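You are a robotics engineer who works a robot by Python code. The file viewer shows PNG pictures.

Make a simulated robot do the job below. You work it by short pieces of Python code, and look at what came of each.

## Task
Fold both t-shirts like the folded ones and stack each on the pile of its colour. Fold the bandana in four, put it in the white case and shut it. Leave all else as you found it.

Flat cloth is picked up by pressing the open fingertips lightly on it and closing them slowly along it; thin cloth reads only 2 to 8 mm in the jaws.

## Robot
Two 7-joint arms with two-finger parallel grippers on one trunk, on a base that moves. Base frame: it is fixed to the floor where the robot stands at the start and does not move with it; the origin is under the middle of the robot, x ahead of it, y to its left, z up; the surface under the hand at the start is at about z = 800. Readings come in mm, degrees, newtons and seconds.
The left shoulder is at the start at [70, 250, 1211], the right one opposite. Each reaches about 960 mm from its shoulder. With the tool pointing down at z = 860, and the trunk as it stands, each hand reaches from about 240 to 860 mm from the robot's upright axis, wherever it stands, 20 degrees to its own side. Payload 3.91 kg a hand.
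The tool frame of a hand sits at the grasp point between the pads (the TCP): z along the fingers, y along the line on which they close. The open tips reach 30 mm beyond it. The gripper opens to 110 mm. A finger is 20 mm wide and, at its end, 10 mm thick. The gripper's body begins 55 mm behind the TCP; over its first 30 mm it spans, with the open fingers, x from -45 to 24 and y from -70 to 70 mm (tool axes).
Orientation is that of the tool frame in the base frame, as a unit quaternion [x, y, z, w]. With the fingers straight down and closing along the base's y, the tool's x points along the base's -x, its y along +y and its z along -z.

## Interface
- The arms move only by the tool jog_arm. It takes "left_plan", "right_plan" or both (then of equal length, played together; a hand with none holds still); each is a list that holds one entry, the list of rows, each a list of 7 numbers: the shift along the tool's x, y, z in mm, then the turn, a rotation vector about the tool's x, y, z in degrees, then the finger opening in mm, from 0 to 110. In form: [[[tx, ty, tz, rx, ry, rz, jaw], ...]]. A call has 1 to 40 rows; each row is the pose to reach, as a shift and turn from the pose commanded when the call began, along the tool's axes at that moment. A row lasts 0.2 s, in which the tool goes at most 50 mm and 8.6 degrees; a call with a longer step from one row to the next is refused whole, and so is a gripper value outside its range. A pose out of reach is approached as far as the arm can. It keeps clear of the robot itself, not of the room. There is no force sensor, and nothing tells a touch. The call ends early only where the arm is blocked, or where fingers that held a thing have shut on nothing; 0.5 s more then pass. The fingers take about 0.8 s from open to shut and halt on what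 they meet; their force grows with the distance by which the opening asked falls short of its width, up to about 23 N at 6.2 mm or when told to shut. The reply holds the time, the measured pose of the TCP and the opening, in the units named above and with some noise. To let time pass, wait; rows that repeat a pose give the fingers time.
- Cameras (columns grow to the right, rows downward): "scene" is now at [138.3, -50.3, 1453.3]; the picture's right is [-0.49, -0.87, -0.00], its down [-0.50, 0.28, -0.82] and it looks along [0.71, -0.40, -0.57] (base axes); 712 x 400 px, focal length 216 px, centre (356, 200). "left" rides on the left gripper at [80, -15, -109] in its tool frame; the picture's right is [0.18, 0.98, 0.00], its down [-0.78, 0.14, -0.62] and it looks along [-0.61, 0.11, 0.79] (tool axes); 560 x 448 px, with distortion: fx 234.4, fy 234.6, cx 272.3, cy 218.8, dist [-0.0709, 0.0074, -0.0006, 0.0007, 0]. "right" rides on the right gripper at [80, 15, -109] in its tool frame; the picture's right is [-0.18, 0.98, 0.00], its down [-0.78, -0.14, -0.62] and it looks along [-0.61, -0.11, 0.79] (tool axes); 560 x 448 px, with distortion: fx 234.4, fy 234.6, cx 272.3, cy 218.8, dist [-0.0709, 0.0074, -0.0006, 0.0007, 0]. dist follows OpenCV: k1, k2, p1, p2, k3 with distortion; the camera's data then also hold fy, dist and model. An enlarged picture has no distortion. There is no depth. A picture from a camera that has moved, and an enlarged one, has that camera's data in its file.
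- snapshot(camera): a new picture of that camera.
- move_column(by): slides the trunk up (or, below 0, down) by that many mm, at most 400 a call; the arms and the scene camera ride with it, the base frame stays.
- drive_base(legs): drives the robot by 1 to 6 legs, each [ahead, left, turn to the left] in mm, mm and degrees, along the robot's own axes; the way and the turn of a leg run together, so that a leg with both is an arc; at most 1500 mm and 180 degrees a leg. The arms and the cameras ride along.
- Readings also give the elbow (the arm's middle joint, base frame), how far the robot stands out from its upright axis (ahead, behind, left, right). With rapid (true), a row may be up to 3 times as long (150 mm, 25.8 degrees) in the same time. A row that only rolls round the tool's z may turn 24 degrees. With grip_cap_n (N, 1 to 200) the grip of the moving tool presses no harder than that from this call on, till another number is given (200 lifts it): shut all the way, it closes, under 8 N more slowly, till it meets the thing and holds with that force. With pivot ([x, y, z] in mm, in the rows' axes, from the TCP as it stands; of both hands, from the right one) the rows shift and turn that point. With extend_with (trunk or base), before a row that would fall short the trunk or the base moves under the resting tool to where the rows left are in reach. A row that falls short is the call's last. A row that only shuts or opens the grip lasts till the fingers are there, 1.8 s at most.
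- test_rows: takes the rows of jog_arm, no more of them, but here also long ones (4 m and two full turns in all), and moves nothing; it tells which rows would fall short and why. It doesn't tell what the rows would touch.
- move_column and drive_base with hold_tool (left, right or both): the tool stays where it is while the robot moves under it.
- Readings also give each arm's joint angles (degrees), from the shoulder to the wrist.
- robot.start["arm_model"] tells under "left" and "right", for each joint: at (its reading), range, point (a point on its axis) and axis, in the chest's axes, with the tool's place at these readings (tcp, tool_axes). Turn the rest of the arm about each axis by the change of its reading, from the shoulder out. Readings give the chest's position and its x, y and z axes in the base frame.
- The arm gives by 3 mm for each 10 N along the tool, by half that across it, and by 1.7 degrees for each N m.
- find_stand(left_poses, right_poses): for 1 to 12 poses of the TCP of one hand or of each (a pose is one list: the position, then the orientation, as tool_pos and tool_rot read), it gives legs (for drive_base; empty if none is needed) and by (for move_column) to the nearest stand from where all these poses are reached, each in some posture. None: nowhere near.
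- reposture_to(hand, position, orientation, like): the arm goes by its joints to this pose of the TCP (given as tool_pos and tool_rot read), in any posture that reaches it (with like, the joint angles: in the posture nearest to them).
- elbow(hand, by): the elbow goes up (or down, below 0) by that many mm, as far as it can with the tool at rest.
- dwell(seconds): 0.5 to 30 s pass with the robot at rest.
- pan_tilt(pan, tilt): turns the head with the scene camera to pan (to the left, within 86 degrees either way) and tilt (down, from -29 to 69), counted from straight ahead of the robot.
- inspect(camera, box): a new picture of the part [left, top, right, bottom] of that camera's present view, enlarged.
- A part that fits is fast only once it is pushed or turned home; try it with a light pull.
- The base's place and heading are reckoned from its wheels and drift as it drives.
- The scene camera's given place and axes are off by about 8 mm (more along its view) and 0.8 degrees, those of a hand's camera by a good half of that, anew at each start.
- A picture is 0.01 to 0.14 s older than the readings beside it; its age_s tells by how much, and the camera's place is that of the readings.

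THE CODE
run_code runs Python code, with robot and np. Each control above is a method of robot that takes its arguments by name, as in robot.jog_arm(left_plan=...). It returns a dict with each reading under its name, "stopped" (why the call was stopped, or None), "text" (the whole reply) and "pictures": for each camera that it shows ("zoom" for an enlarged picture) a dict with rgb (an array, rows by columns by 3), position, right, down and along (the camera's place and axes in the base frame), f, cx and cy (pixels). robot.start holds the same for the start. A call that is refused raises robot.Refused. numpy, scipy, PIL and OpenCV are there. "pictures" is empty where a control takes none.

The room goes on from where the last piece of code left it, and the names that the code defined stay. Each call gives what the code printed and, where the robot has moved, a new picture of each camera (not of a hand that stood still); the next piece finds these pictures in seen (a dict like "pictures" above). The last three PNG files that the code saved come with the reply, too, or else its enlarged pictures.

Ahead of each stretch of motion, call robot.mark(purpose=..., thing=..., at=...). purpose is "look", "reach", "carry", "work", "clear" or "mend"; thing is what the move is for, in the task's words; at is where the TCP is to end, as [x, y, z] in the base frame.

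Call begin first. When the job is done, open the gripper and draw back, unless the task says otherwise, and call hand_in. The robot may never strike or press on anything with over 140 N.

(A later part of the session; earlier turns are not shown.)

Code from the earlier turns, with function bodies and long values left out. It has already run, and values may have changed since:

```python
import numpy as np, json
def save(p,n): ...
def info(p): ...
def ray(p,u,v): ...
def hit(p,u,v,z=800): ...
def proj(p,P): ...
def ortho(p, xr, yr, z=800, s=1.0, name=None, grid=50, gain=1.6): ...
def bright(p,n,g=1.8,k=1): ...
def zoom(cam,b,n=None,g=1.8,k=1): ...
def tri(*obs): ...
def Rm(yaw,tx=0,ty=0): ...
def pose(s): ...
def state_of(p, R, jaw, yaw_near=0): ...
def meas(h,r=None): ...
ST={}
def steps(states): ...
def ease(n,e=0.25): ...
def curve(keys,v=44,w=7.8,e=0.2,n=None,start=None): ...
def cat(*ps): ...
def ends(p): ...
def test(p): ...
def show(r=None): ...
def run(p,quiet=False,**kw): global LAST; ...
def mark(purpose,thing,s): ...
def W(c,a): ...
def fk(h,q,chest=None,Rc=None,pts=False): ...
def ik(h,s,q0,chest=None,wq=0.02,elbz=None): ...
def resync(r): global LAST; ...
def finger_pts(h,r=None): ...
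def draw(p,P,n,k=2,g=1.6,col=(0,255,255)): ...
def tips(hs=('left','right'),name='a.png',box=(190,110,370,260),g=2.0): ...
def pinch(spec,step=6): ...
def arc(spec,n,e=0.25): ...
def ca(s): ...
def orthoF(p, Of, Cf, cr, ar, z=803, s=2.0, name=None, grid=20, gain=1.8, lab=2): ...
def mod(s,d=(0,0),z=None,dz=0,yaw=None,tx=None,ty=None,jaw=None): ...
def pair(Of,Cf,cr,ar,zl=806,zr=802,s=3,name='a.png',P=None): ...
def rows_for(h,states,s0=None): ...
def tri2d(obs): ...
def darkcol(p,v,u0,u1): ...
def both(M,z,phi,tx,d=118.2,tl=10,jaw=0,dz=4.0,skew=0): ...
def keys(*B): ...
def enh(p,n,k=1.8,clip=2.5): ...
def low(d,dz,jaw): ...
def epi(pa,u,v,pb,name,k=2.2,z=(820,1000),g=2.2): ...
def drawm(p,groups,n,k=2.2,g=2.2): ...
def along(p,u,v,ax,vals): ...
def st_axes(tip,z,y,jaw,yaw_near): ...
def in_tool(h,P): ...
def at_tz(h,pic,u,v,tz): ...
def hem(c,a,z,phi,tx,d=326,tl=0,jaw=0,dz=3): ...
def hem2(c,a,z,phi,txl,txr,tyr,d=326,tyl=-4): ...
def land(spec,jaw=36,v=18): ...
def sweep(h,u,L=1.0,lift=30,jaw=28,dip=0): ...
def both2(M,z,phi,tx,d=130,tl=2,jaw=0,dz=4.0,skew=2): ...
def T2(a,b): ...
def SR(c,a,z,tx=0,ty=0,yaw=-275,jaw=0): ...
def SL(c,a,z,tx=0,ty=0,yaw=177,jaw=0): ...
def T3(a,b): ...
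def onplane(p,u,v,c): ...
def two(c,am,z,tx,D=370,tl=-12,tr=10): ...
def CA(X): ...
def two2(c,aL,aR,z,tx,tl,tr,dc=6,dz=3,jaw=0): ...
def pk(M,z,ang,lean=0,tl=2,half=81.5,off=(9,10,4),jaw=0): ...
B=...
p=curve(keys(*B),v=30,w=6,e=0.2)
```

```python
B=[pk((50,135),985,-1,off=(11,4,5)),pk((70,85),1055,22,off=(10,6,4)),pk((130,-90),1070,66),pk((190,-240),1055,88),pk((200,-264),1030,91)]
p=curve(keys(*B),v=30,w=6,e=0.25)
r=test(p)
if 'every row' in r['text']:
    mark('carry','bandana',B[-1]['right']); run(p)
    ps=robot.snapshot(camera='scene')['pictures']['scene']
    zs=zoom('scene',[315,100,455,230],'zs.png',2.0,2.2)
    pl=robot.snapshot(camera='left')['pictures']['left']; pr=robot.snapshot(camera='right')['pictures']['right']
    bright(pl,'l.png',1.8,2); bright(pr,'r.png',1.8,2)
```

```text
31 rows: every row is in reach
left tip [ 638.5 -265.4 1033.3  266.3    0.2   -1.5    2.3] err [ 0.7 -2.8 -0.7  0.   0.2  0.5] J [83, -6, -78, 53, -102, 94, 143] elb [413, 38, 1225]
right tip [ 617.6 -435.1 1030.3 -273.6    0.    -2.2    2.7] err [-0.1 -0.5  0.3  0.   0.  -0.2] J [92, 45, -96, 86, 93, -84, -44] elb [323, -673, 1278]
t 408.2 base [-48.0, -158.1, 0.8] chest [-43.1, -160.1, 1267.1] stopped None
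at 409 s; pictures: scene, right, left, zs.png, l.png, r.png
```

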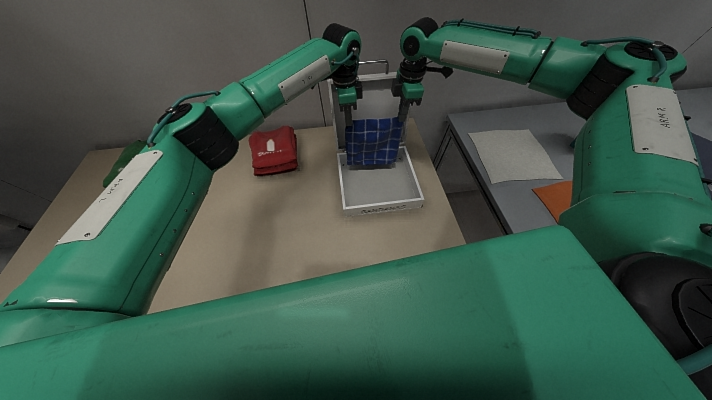

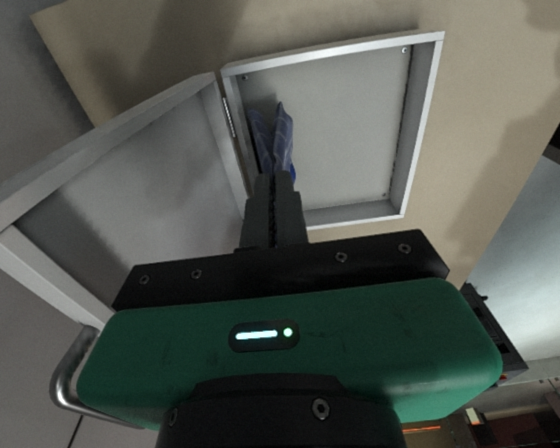

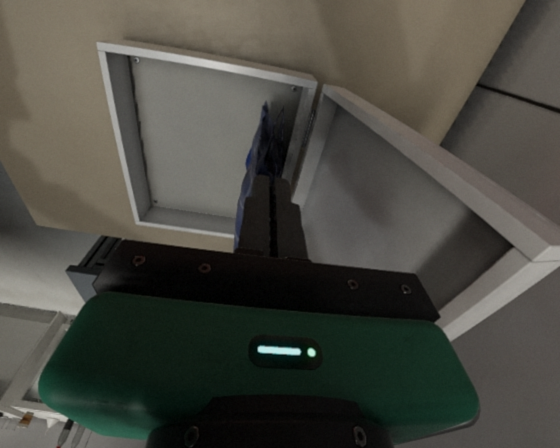

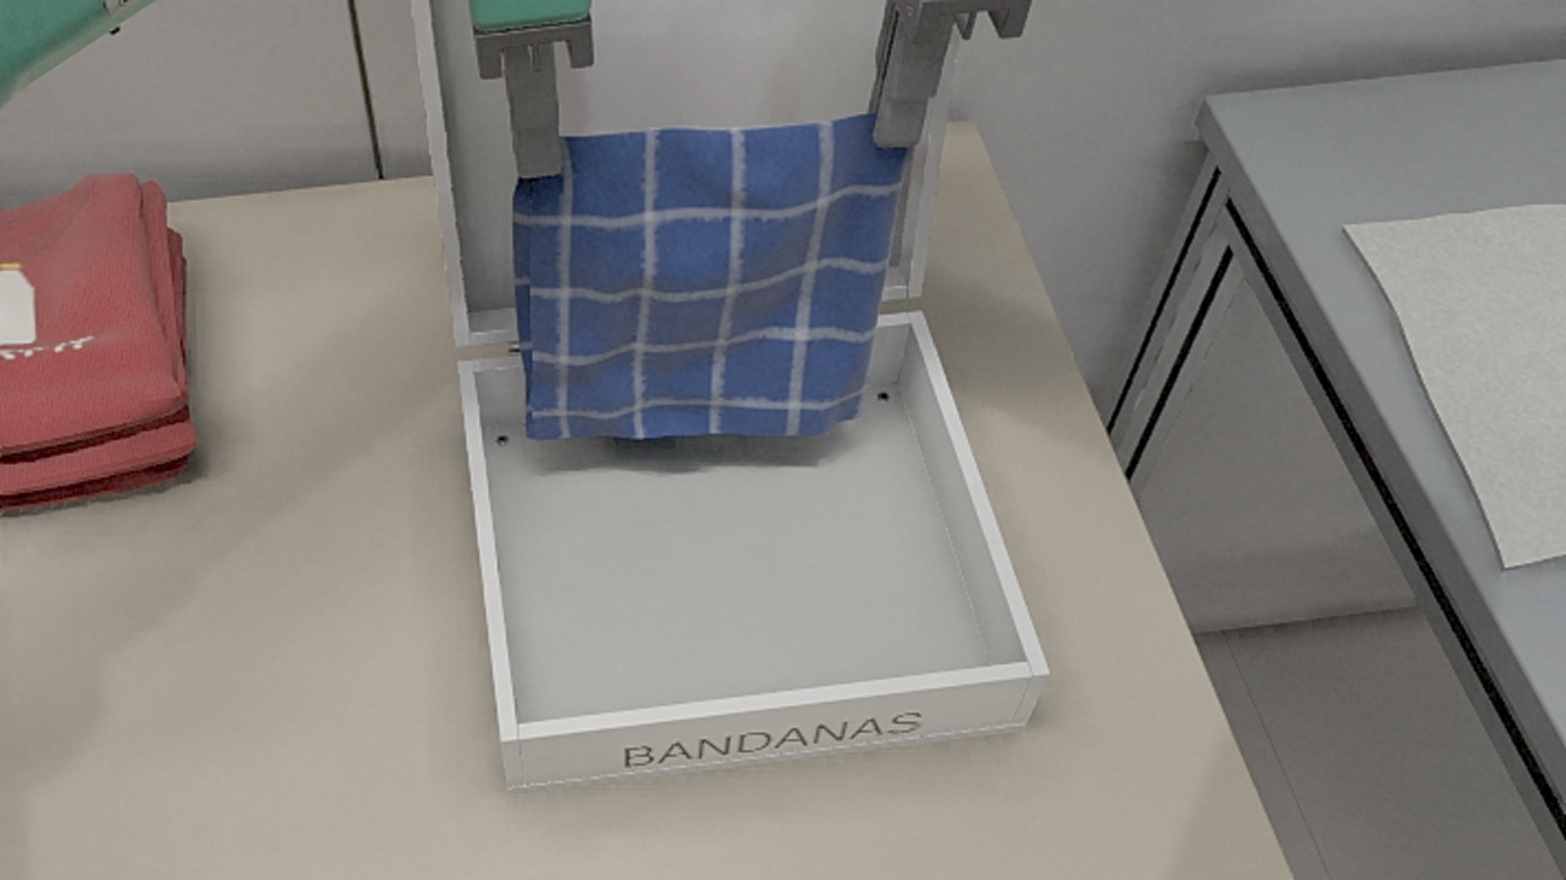

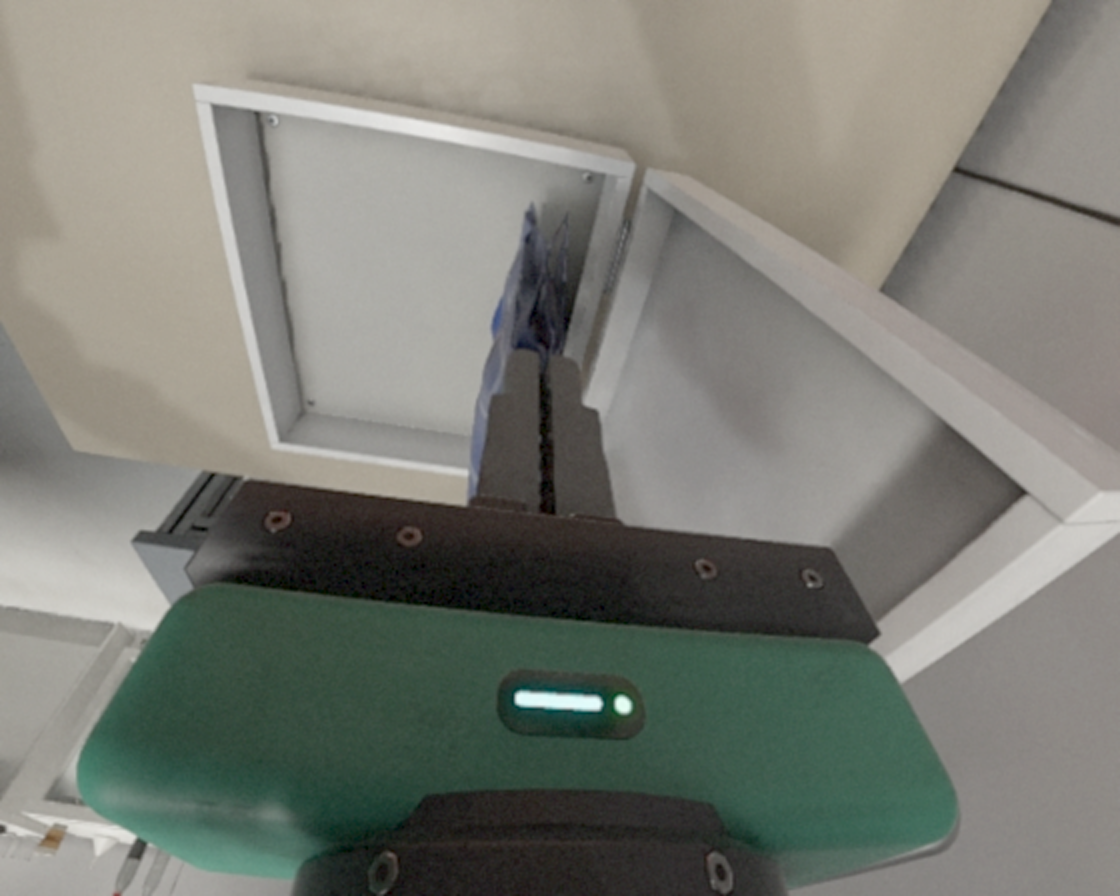

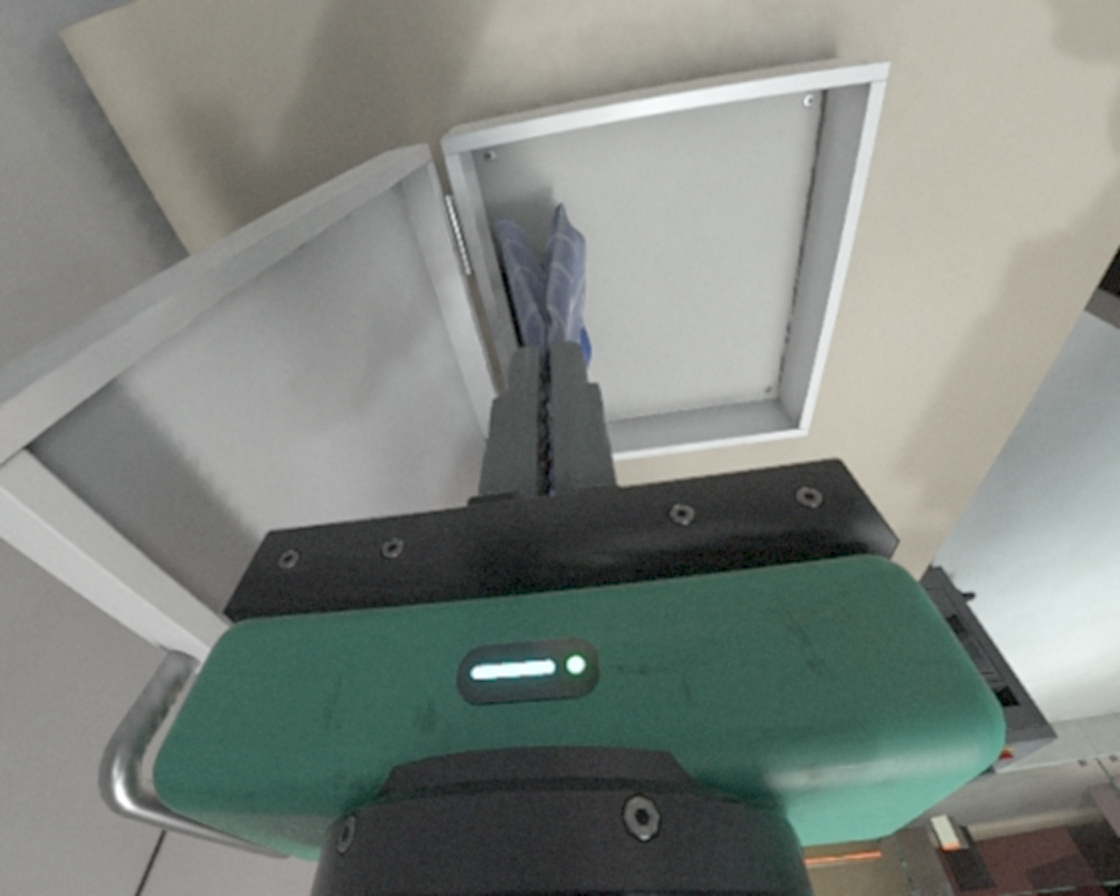

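```python
def t3(s=None,l=None,r=None):
    ob=[]
    if s: ob.append((zs,s[0]/2.2,s[1]/2.2))
    if l: ob.append((pl,l[0]/2-.25,l[1]/2-.25))
    if r: ob.append((pr,r[0]/2-.25,r[1]/2-.25))
    X,res=tri(*ob); return CA(X),X[2],res
print('FL',t3((502,741),(194,85),(807,434)),t3(None,(194,85),(807,434)))
print('FR',t3((1049,671),(272,449),(889,63)),t3(None,(272,449),(889,63)))
print('BL',t3((459,362),(634,165))); print('BR',t3((922,311),None,(443,140)))
print('screw FL',t3(None,(273,120),(769,390)),'FR',t3(None,(311,403),(808,101)))
print('screw BL',t3((502,439),(587,177)),'BR',t3((883,396),None,(489,156)))
print('hem L',t3((528,438),(531,203)),'hem R',t3((861,418),None,(560,205)))
for z in(855,862):
  print(z,'L',[CA(hit(pl,u/2,v/2,z)) for u,v in((194,85),(634,165),(272,449))],'R',[CA(hit(pr,u/2,v/2,z)) for u,v in((889,63),(443,140),(807,434))],'S',[CA(hit(zs,u/2.2,v/2.2,z)) for u,v in((502,741),(1049,671),(459,362),(922,311))])
print('far hem',CA(hit(pl,568/2,213/2,858)),CA(hit(pr,496/2,222/2,858)),'near hem',CA(hit(pl,531/2,203/2,858)),CA(hit(pr,560/2,205/2,858)),CA(hit(pr,586/2,240/2,858)))
```

```text
FL (array([  -7. , -131.9]), np.float64(850.9), [3.2, 2.8, 3.1]) (array([  -8.6, -133.1]), np.float64(849.0), [2.3, 2.3])
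FR (array([  -0.5, -405.9]), np.float64(857.9), [2.9, 2.1, 1.4]) (array([  -0.2, -407.3]), np.float64(859.0), [0.8, 0.8])
BL (array([ 252. , -127.7]), np.float64(846.9), [1.6, 1.6])
BR (array([ 250.4, -402.5]), np.float64(854.6), [3.1, 3.1])
screw FL (array([  12.4, -152.6]), np.float64(801.8), [1.2, 1.2]) FR (array([  18.6, -387.6]), np.float64(809.0), [1.1, 1.1])
screw BL (array([ 230.2, -148.1]), np.float64(801.3), [1.0, 1.0]) BR (array([ 231.9, -383.3]), np.float64(804.5), [2.8, 2.8])
hem L (array([ 193.8, -162.8]), np.float64(842.6), [2.1, 2.1]) hem R (array([ 188.1, -353.3]), np.float64(838.4), [1.4, 1.4])
855 L [array([  -7.3, -132.6]), array([ 251.1, -128.5]), array([  -3.2, -412.3])] R [array([  -2. , -406.7]), array([ 248.3, -404.8]), array([  -2.8, -139.2])] S [array([  -7.4, -129.2]), array([   0.3, -403.9]), array([ 243.7, -126.2]), array([ 252.2, -400. ])]
862 L [array([  -2.9, -131.6]), array([ 249.8, -127.7]), array([   1.1, -405.2])] R [array([   2.3, -407.3]), array([ 246.9, -405.4]), array([   1.5, -145.8])] S [array([ -11.3, -129.2]), array([  -3.7, -400.8]), array([ 236.9, -126.3]), array([ 245.4, -396.9])]
far hem [ 218.3 -162.9] [ 227.8 -355.5] near hem [ 194.5 -161.7] [ 187.  -358.8] [ 173.6 -335.2]
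at 409 s; pictures: none, as the robot has not moved
```

```python
of=(5,9,2)
B=[pk((212,-268),1010,91,4,off=(8,10,3)),pk((232,-270),994,91,8,off=(6,10,3)),pk((208,-270),973,91,10,off=of),pk((160,-270),934,91,13,off=of),pk((104,-270),876,91,17,off=of),pk((66,-270),838,91,20,off=of)]
p=curve(keys(*B),v=18,w=5,e=0.2)
r=test(p)
if 'every row' in r['text']:
    mark('carry','bandana',B[-1]['right']); run(p)
    zs=zoom('scene',[325,130,445,225],'zs.png',2.0,2.2)
    pl=robot.snapshot(camera='left')['pictures']['left']; pr=robot.snapshot(camera='right')['pictures']['right']
    bright(pl,'l.png',1.8,2); bright(pr,'r.png',1.8,2)
```

```text
20 rows: every row is in reach
left tip [ 499.6 -259.1  840.3  266.1  -19.7   -2.     2.3] err [-0.1 -0.7  0.3 -0.3  0.3 -0. ] J [62, 6, -91, 91, -137, 82, 172] elb [371, 121, 1081]
right tip [ 483.1 -429.9  838.7 -273.7   20.1   -2.     2.7] err [-0.5 -0.3  0.7  0.   0.1 -0. ] J [73, 58, -106, 116, 46, -60, -12] elb [246, -732, 1195]
t 413.7 base [-48.0, -158.1, 0.8] chest [-44.3, -159.9, 1268.1] stopped None
at 414 s; pictures: scene, right, left, zs.png, l.png, r.png
```

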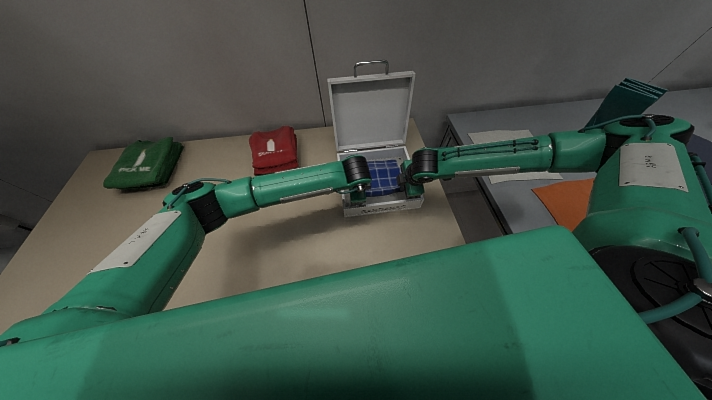

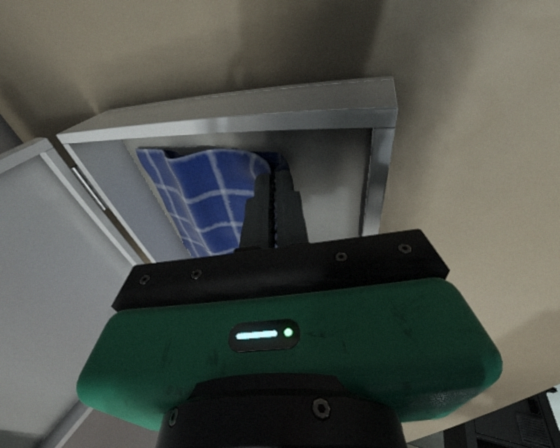

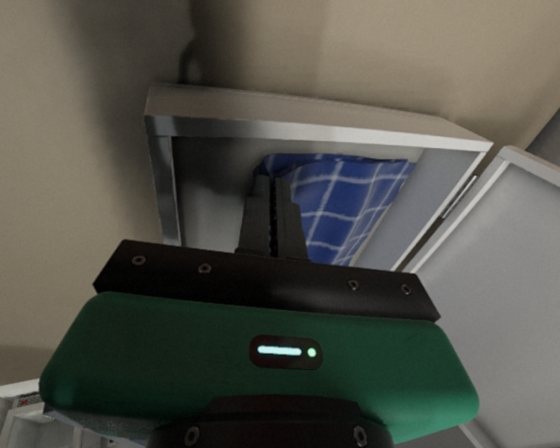

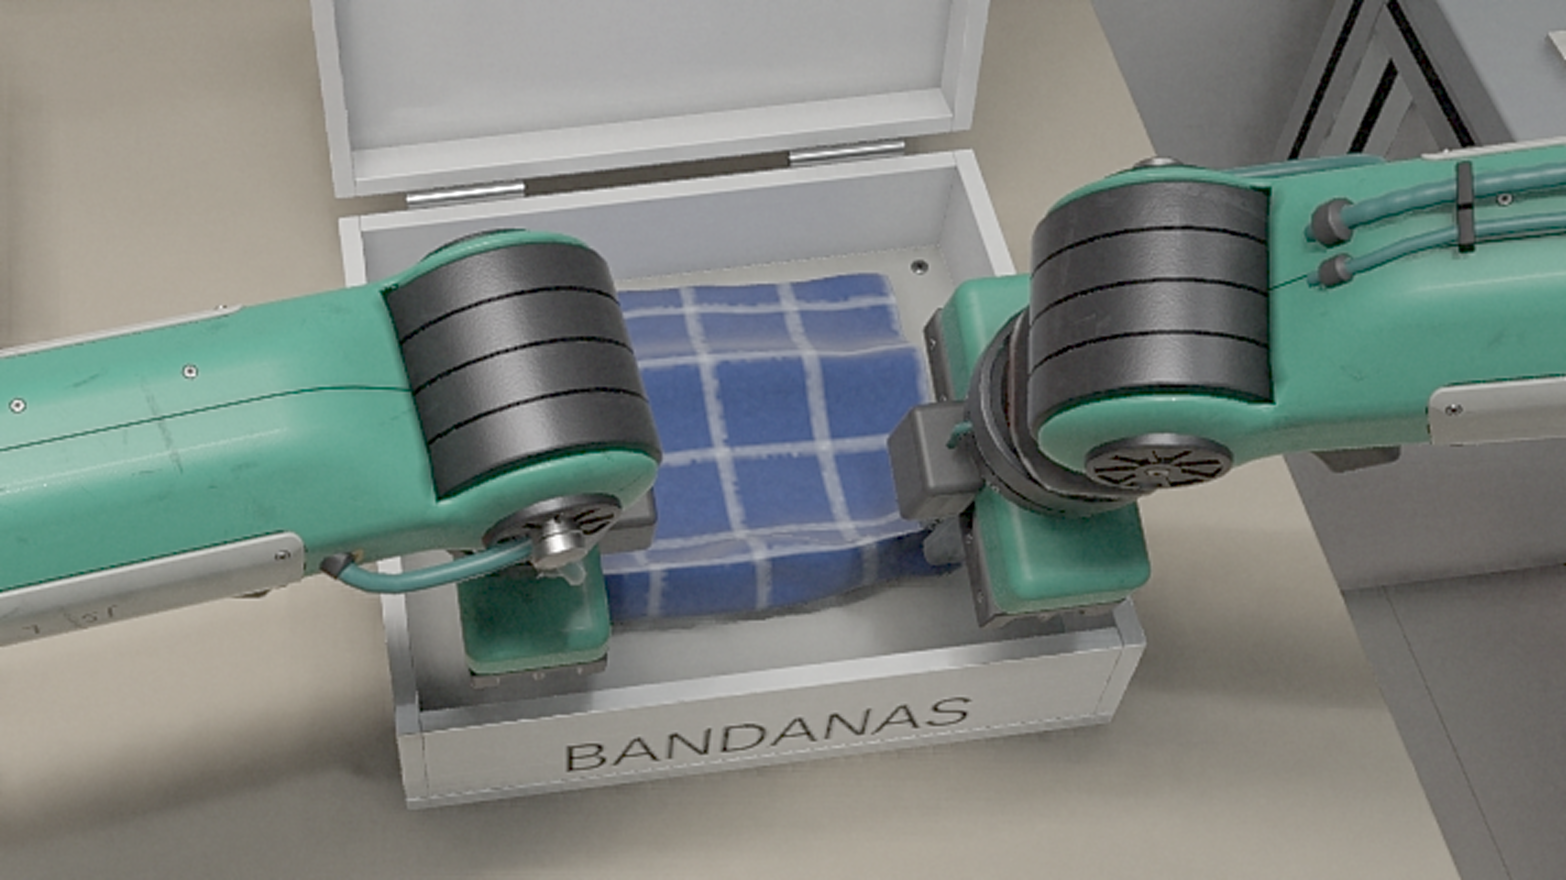

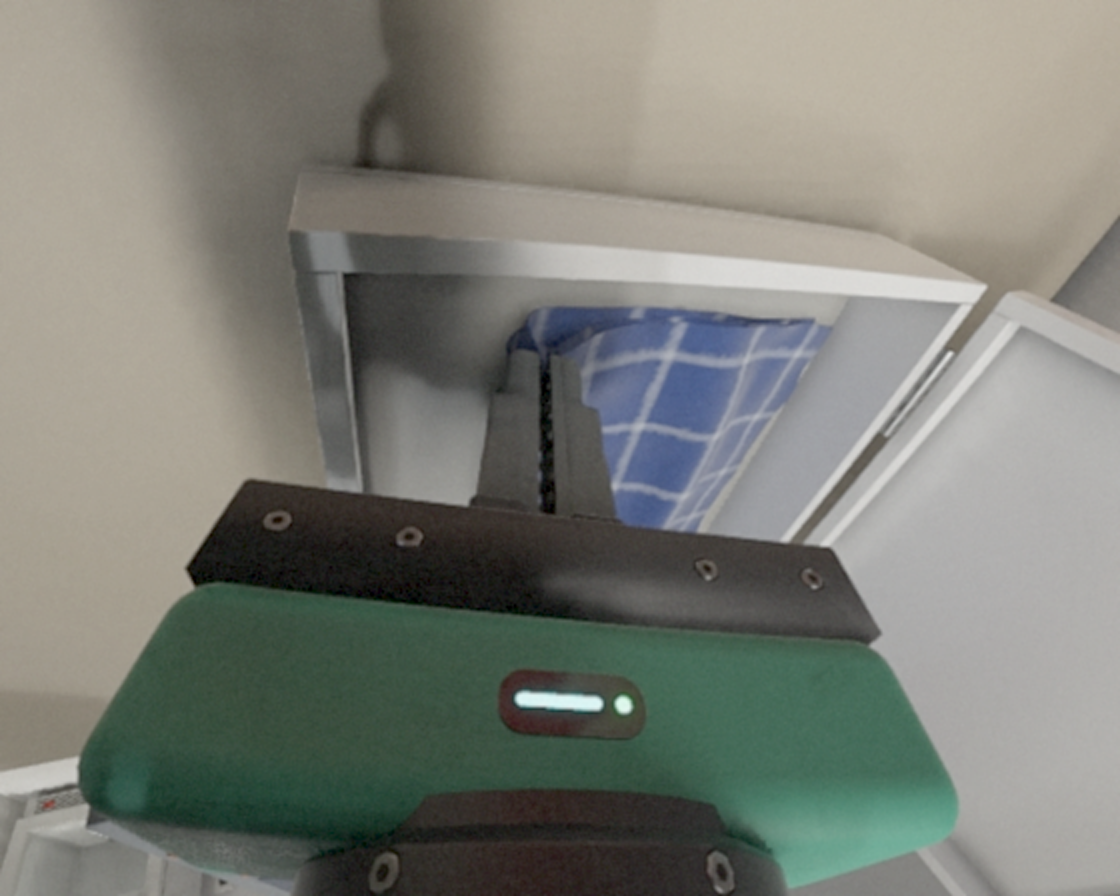

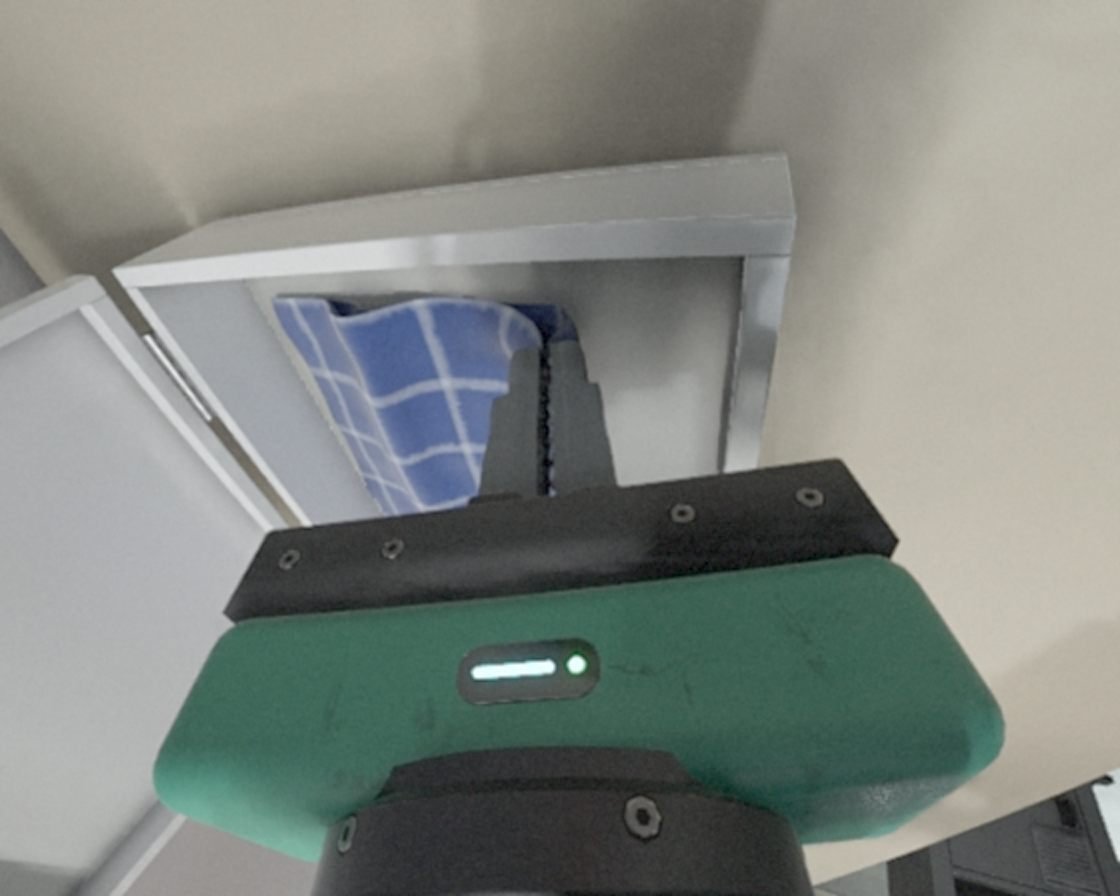

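```python
pl_old,pr_old=HIST_pl if 'HIST_pl' in globals() else (None,None)
for z in(853,857):
    print(z,'L inner front',CA(hit(pl,345/2,275/2,z)),CA(hit(pl,360/2,480/2,z)),'back',CA(hit(pl,963/2,303/2,z)))
    print(z,'R inner front',CA(hit(pr,745/2,258/2,z)),CA(hit(pr,726/2,465/2,z)),'back',CA(hit(pr,133/2,288/2,z)))
print('ends',CA(hit(pl,832/2,327/2,812)),CA(hit(pl,815/2,319/2,809)),CA(hit(pr,273/2,298/2,810)),CA(hit(zs,888/2.2,273/2.2,810)))
print('floor corner',CA(hit(pl,848/2,298/2,807)),CA(hit(pr,243/2,282/2,805)))
zl=zoom('left',[235,135,435,275],'zl.png',2.2,2); zr=zoom('right',[120,125,320,265],'zr.png',2.2,2)
```

```text
853 L inner front [   7.1 -141.9] [   7.  -208.7] back [ 252.4 -137. ]
853 R inner front [   5.5 -397.7] [   4.7 -335.2] back [ 236.1 -397. ]
857 L inner front [   7.2 -140.2] [   7.  -204.6] back [ 243.6 -135.5]
857 R inner front [   5.6 -399.2] [   4.8 -339. ] back [ 227.6 -398.5]
ends [ 238.8 -172.4] [ 226.9 -169.9] [ 214.3 -370.4] [ 226.  -364.7]
floor corner [ 245.3 -158.1] [ 236.8 -377.3]
at 414 s; pictures: zl.png, zr.png
```

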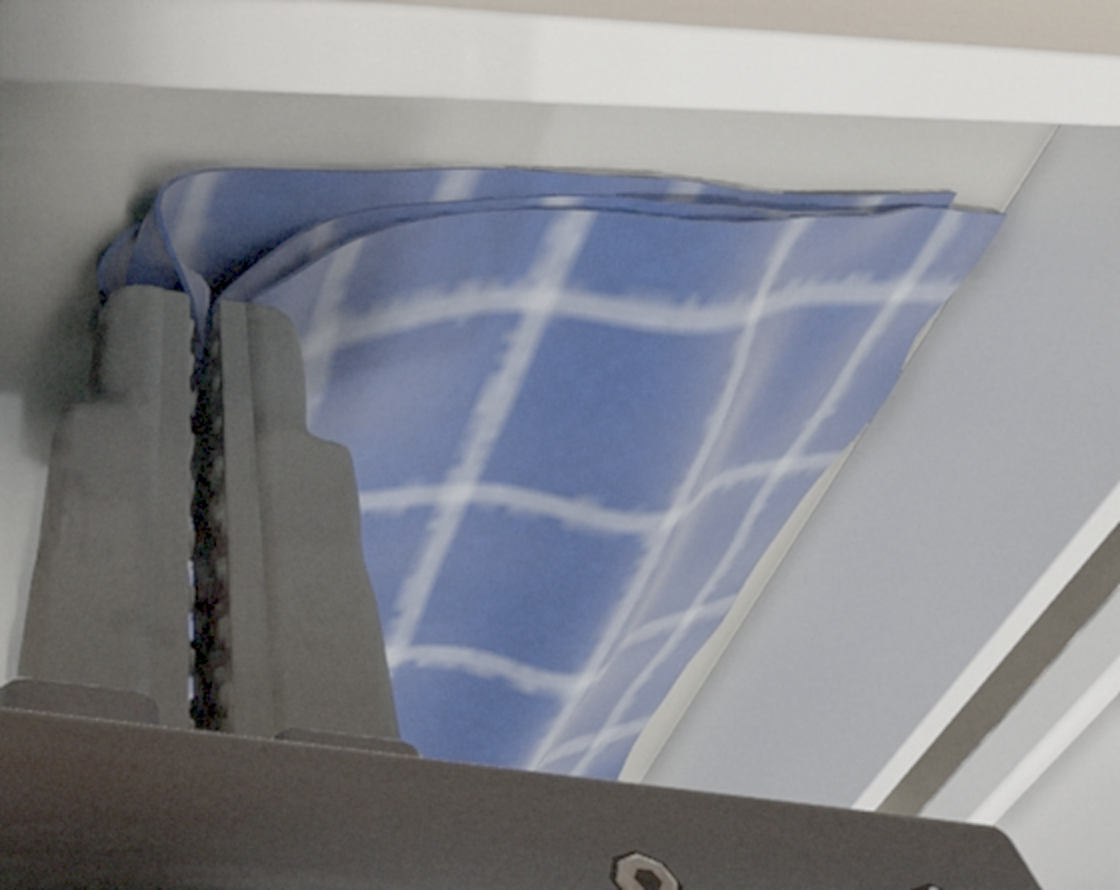

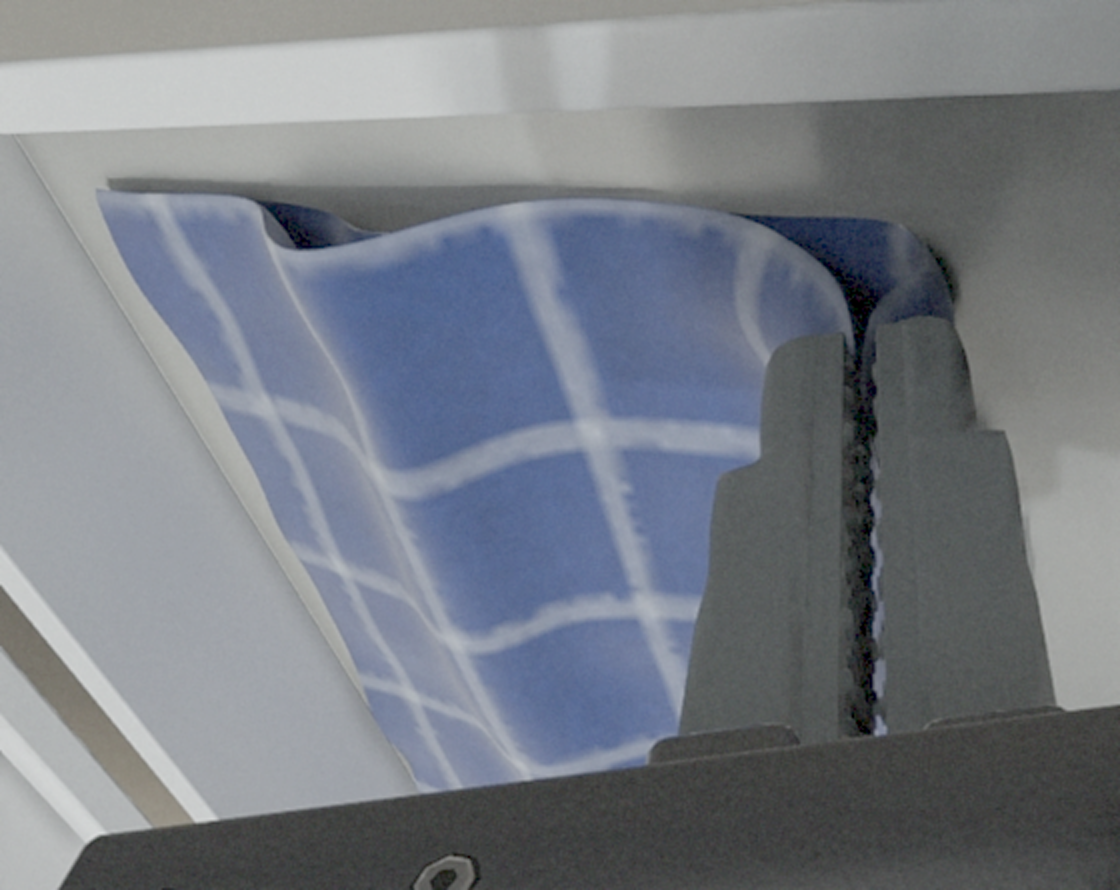

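```python
of=(3,9,3)
B=[pk((52,-270),832,91,18,off=of),pk((42,-270),821,91,15,off=of)]
p=curve(keys(*B),v=9,w=4,e=0.3)
r=test(p)
if 'every row' in r['text']:
    mark('carry','bandana',B[-1]['right']); run(p)
    zs=zoom('scene',[345,140,425,205],'zs.png',2.0,2.2)
    zl=zoom('left',[235,135,455,285],'zl.png',2.2,2); zr=zoom('right',[100,125,320,275],'zr.png',2.2,2)
```

```text
5 rows: every row is in reach
left tip [ 473.8 -256.2  824.   266.1  -15.    -1.8    2.3] err [-0.   0.1  0.  -0.3 -0.   0.2] J [60, 6, -91, 91, -135, 83, 172] elb [364, 122, 1069]
right tip [ 459.5 -427.8  821.1 -273.8   15.1   -2.3    2.7] err [-0.1 -0.2  0.1 -0.2  0.1 -0.3] J [72, 57, -106, 116, 50, -60, -13] elb [245, -731, 1190]
t 415.7 base [-48.0, -158.1, 0.8] chest [-44.4, -159.9, 1268.1] stopped None
at 416 s; pictures: scene, right, left, zs.png, zl.png, zr.png
```

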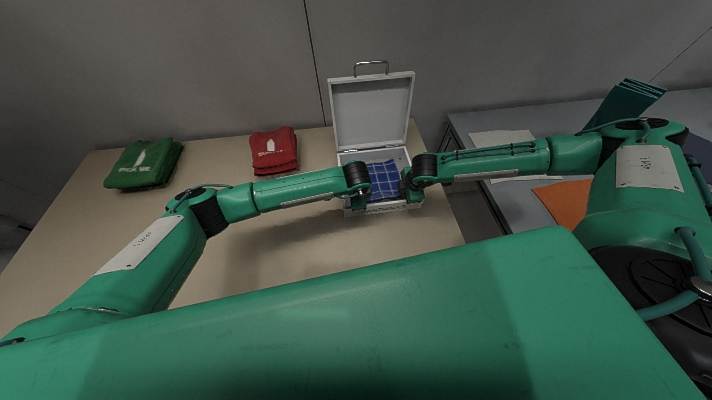

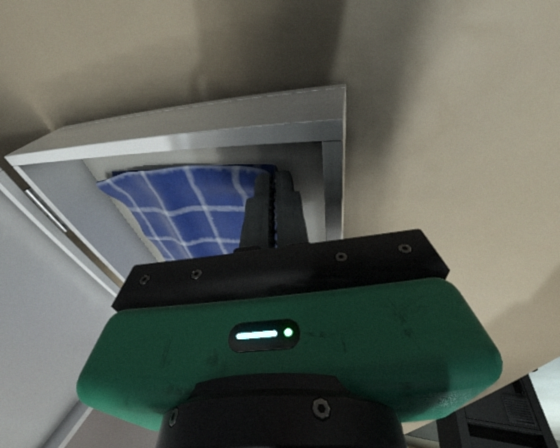

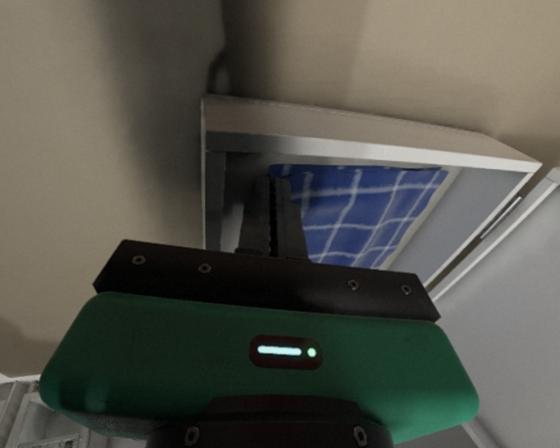

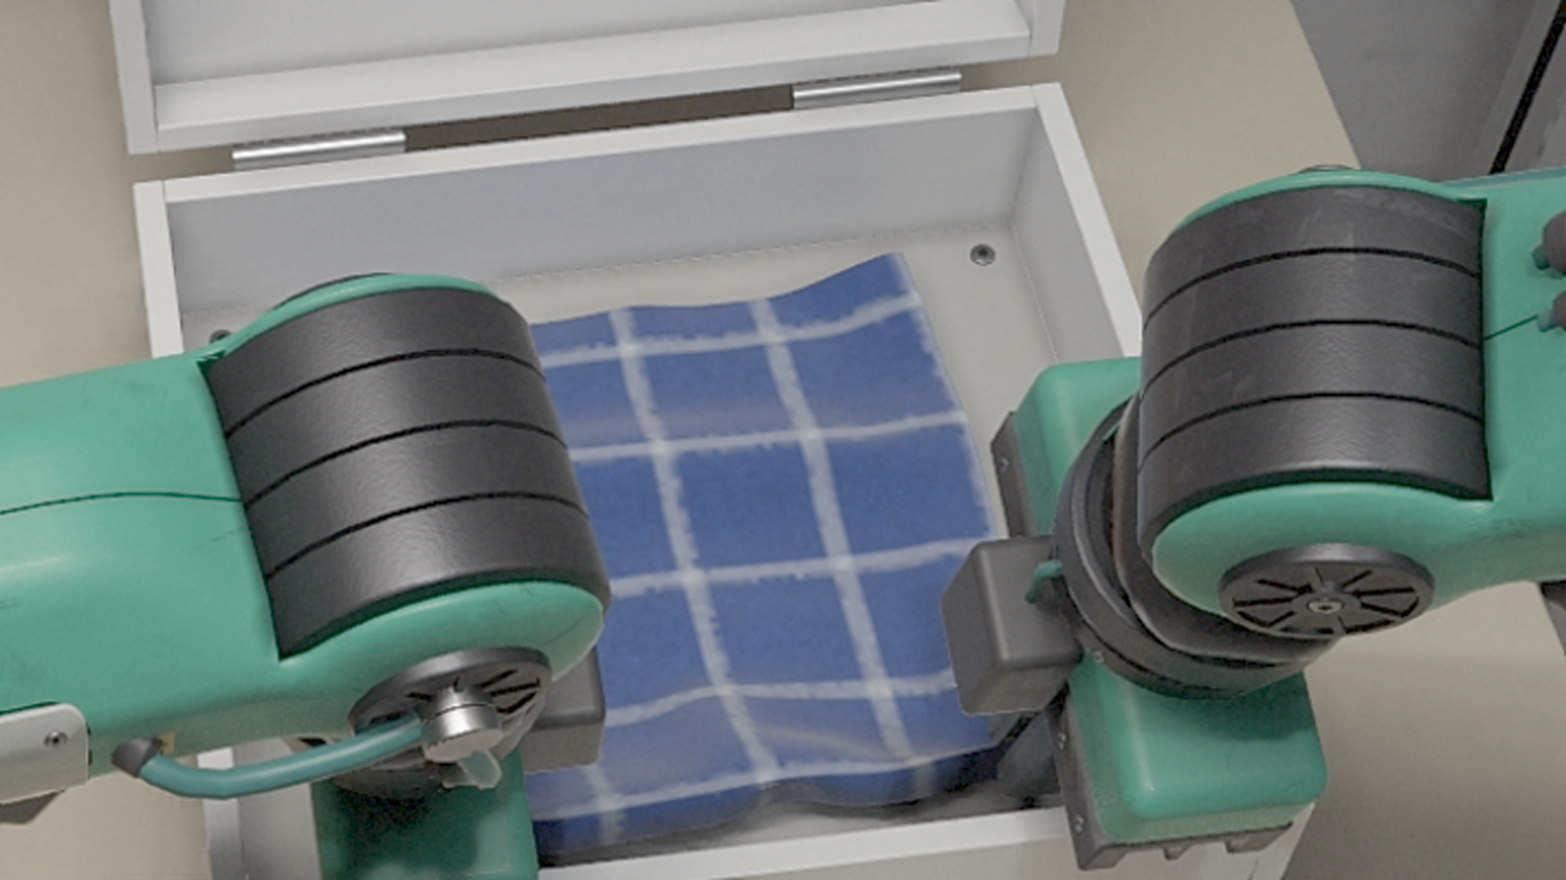

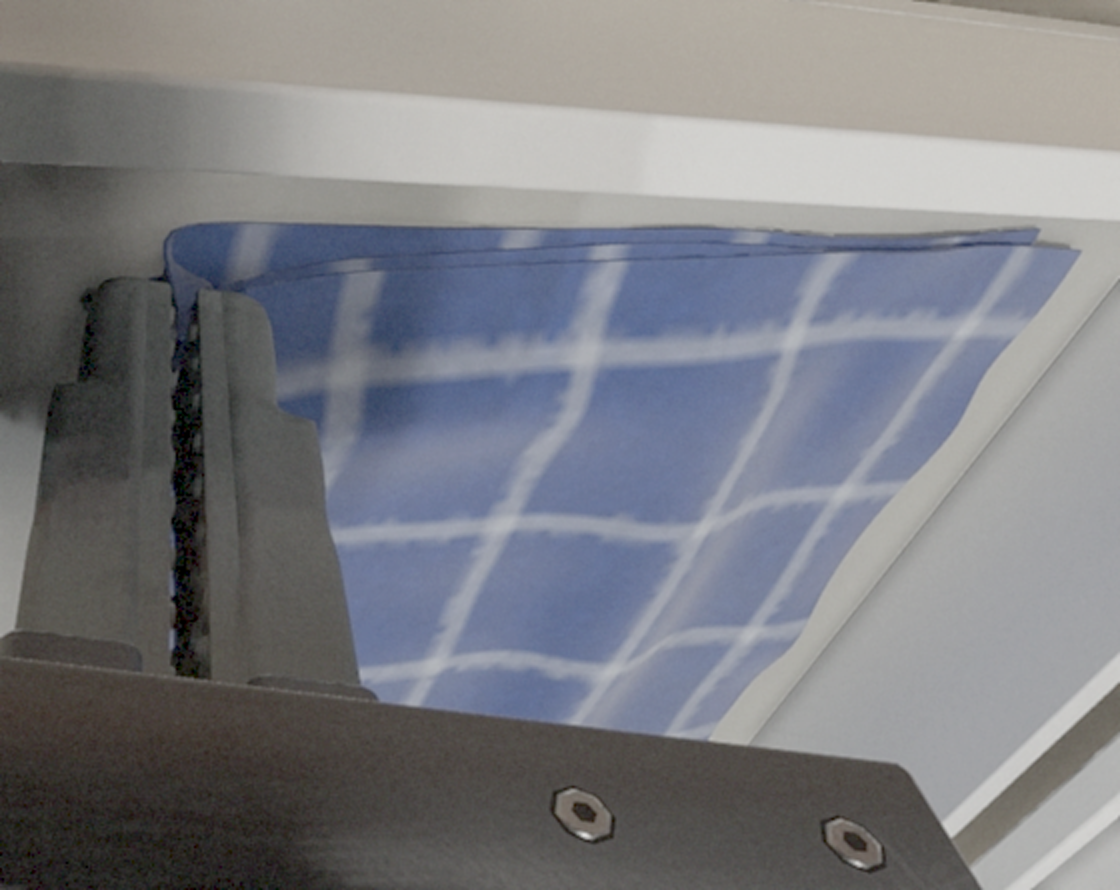

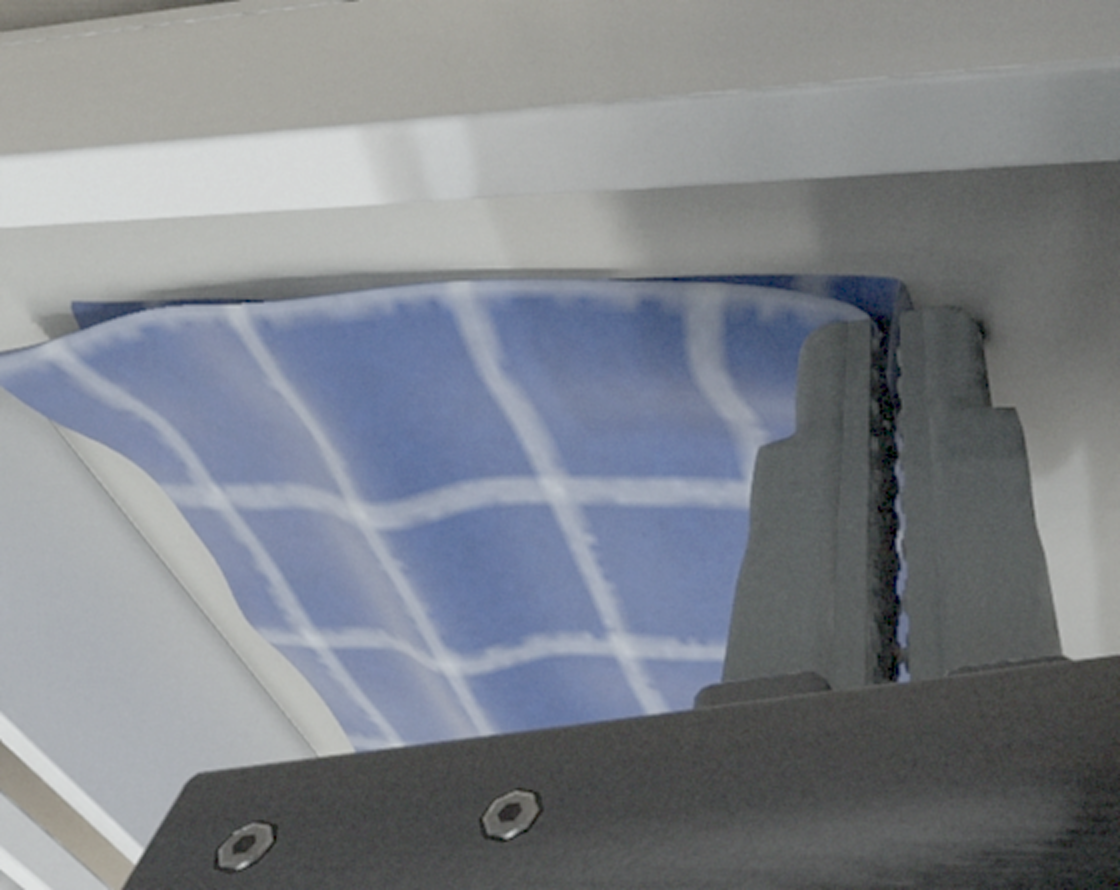

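```python
of=(5,9,3)
B=[pk((62,-270),850,91,16,off=(3,9,3)),pk((110,-270),900,91,14,off=of),pk((160,-270),948,91,11,off=of)]
p=curve(keys(*B),v=20,w=4,e=0.25)
r=test(p)
if 'every row' in r['text']:
    mark('mend','bandana',B[-1]['right']); run(p)
    zs=zoom('scene',[335,125,425,200],'zs.png',2.0,2.2)
    zl=zoom('left',[200,80,380,224],'zl.png',2.2,1.6); zr=zoom('right',[180,80,360,224],'zr.png',2.2,1.6)
```

```text
12 rows: every row is in reach
left tip [ 593.4 -267.   950.8  266.   -11.1   -1.7    2.3] err [-0.  -1.  -0.2 -0.3 -0.1  0.3] J [72, 1, -79, 74, -120, 88, 155] elb [400, 84, 1148]
right tip [ 576.9 -437.3  948.1 -273.7   11.1   -2.2    2.7] err [-0.4 -0.1  0.1 -0.   0.1 -0.2] J [87, 52, -101, 102, 76, -69, -33] elb [286, -709, 1249]
t 418.6 base [-48.0, -158.1, 0.8] chest [-43.7, -160.0, 1267.6] stopped None
at 419 s; pictures: scene, right, left, zs.png, zl.png, zr.png
```

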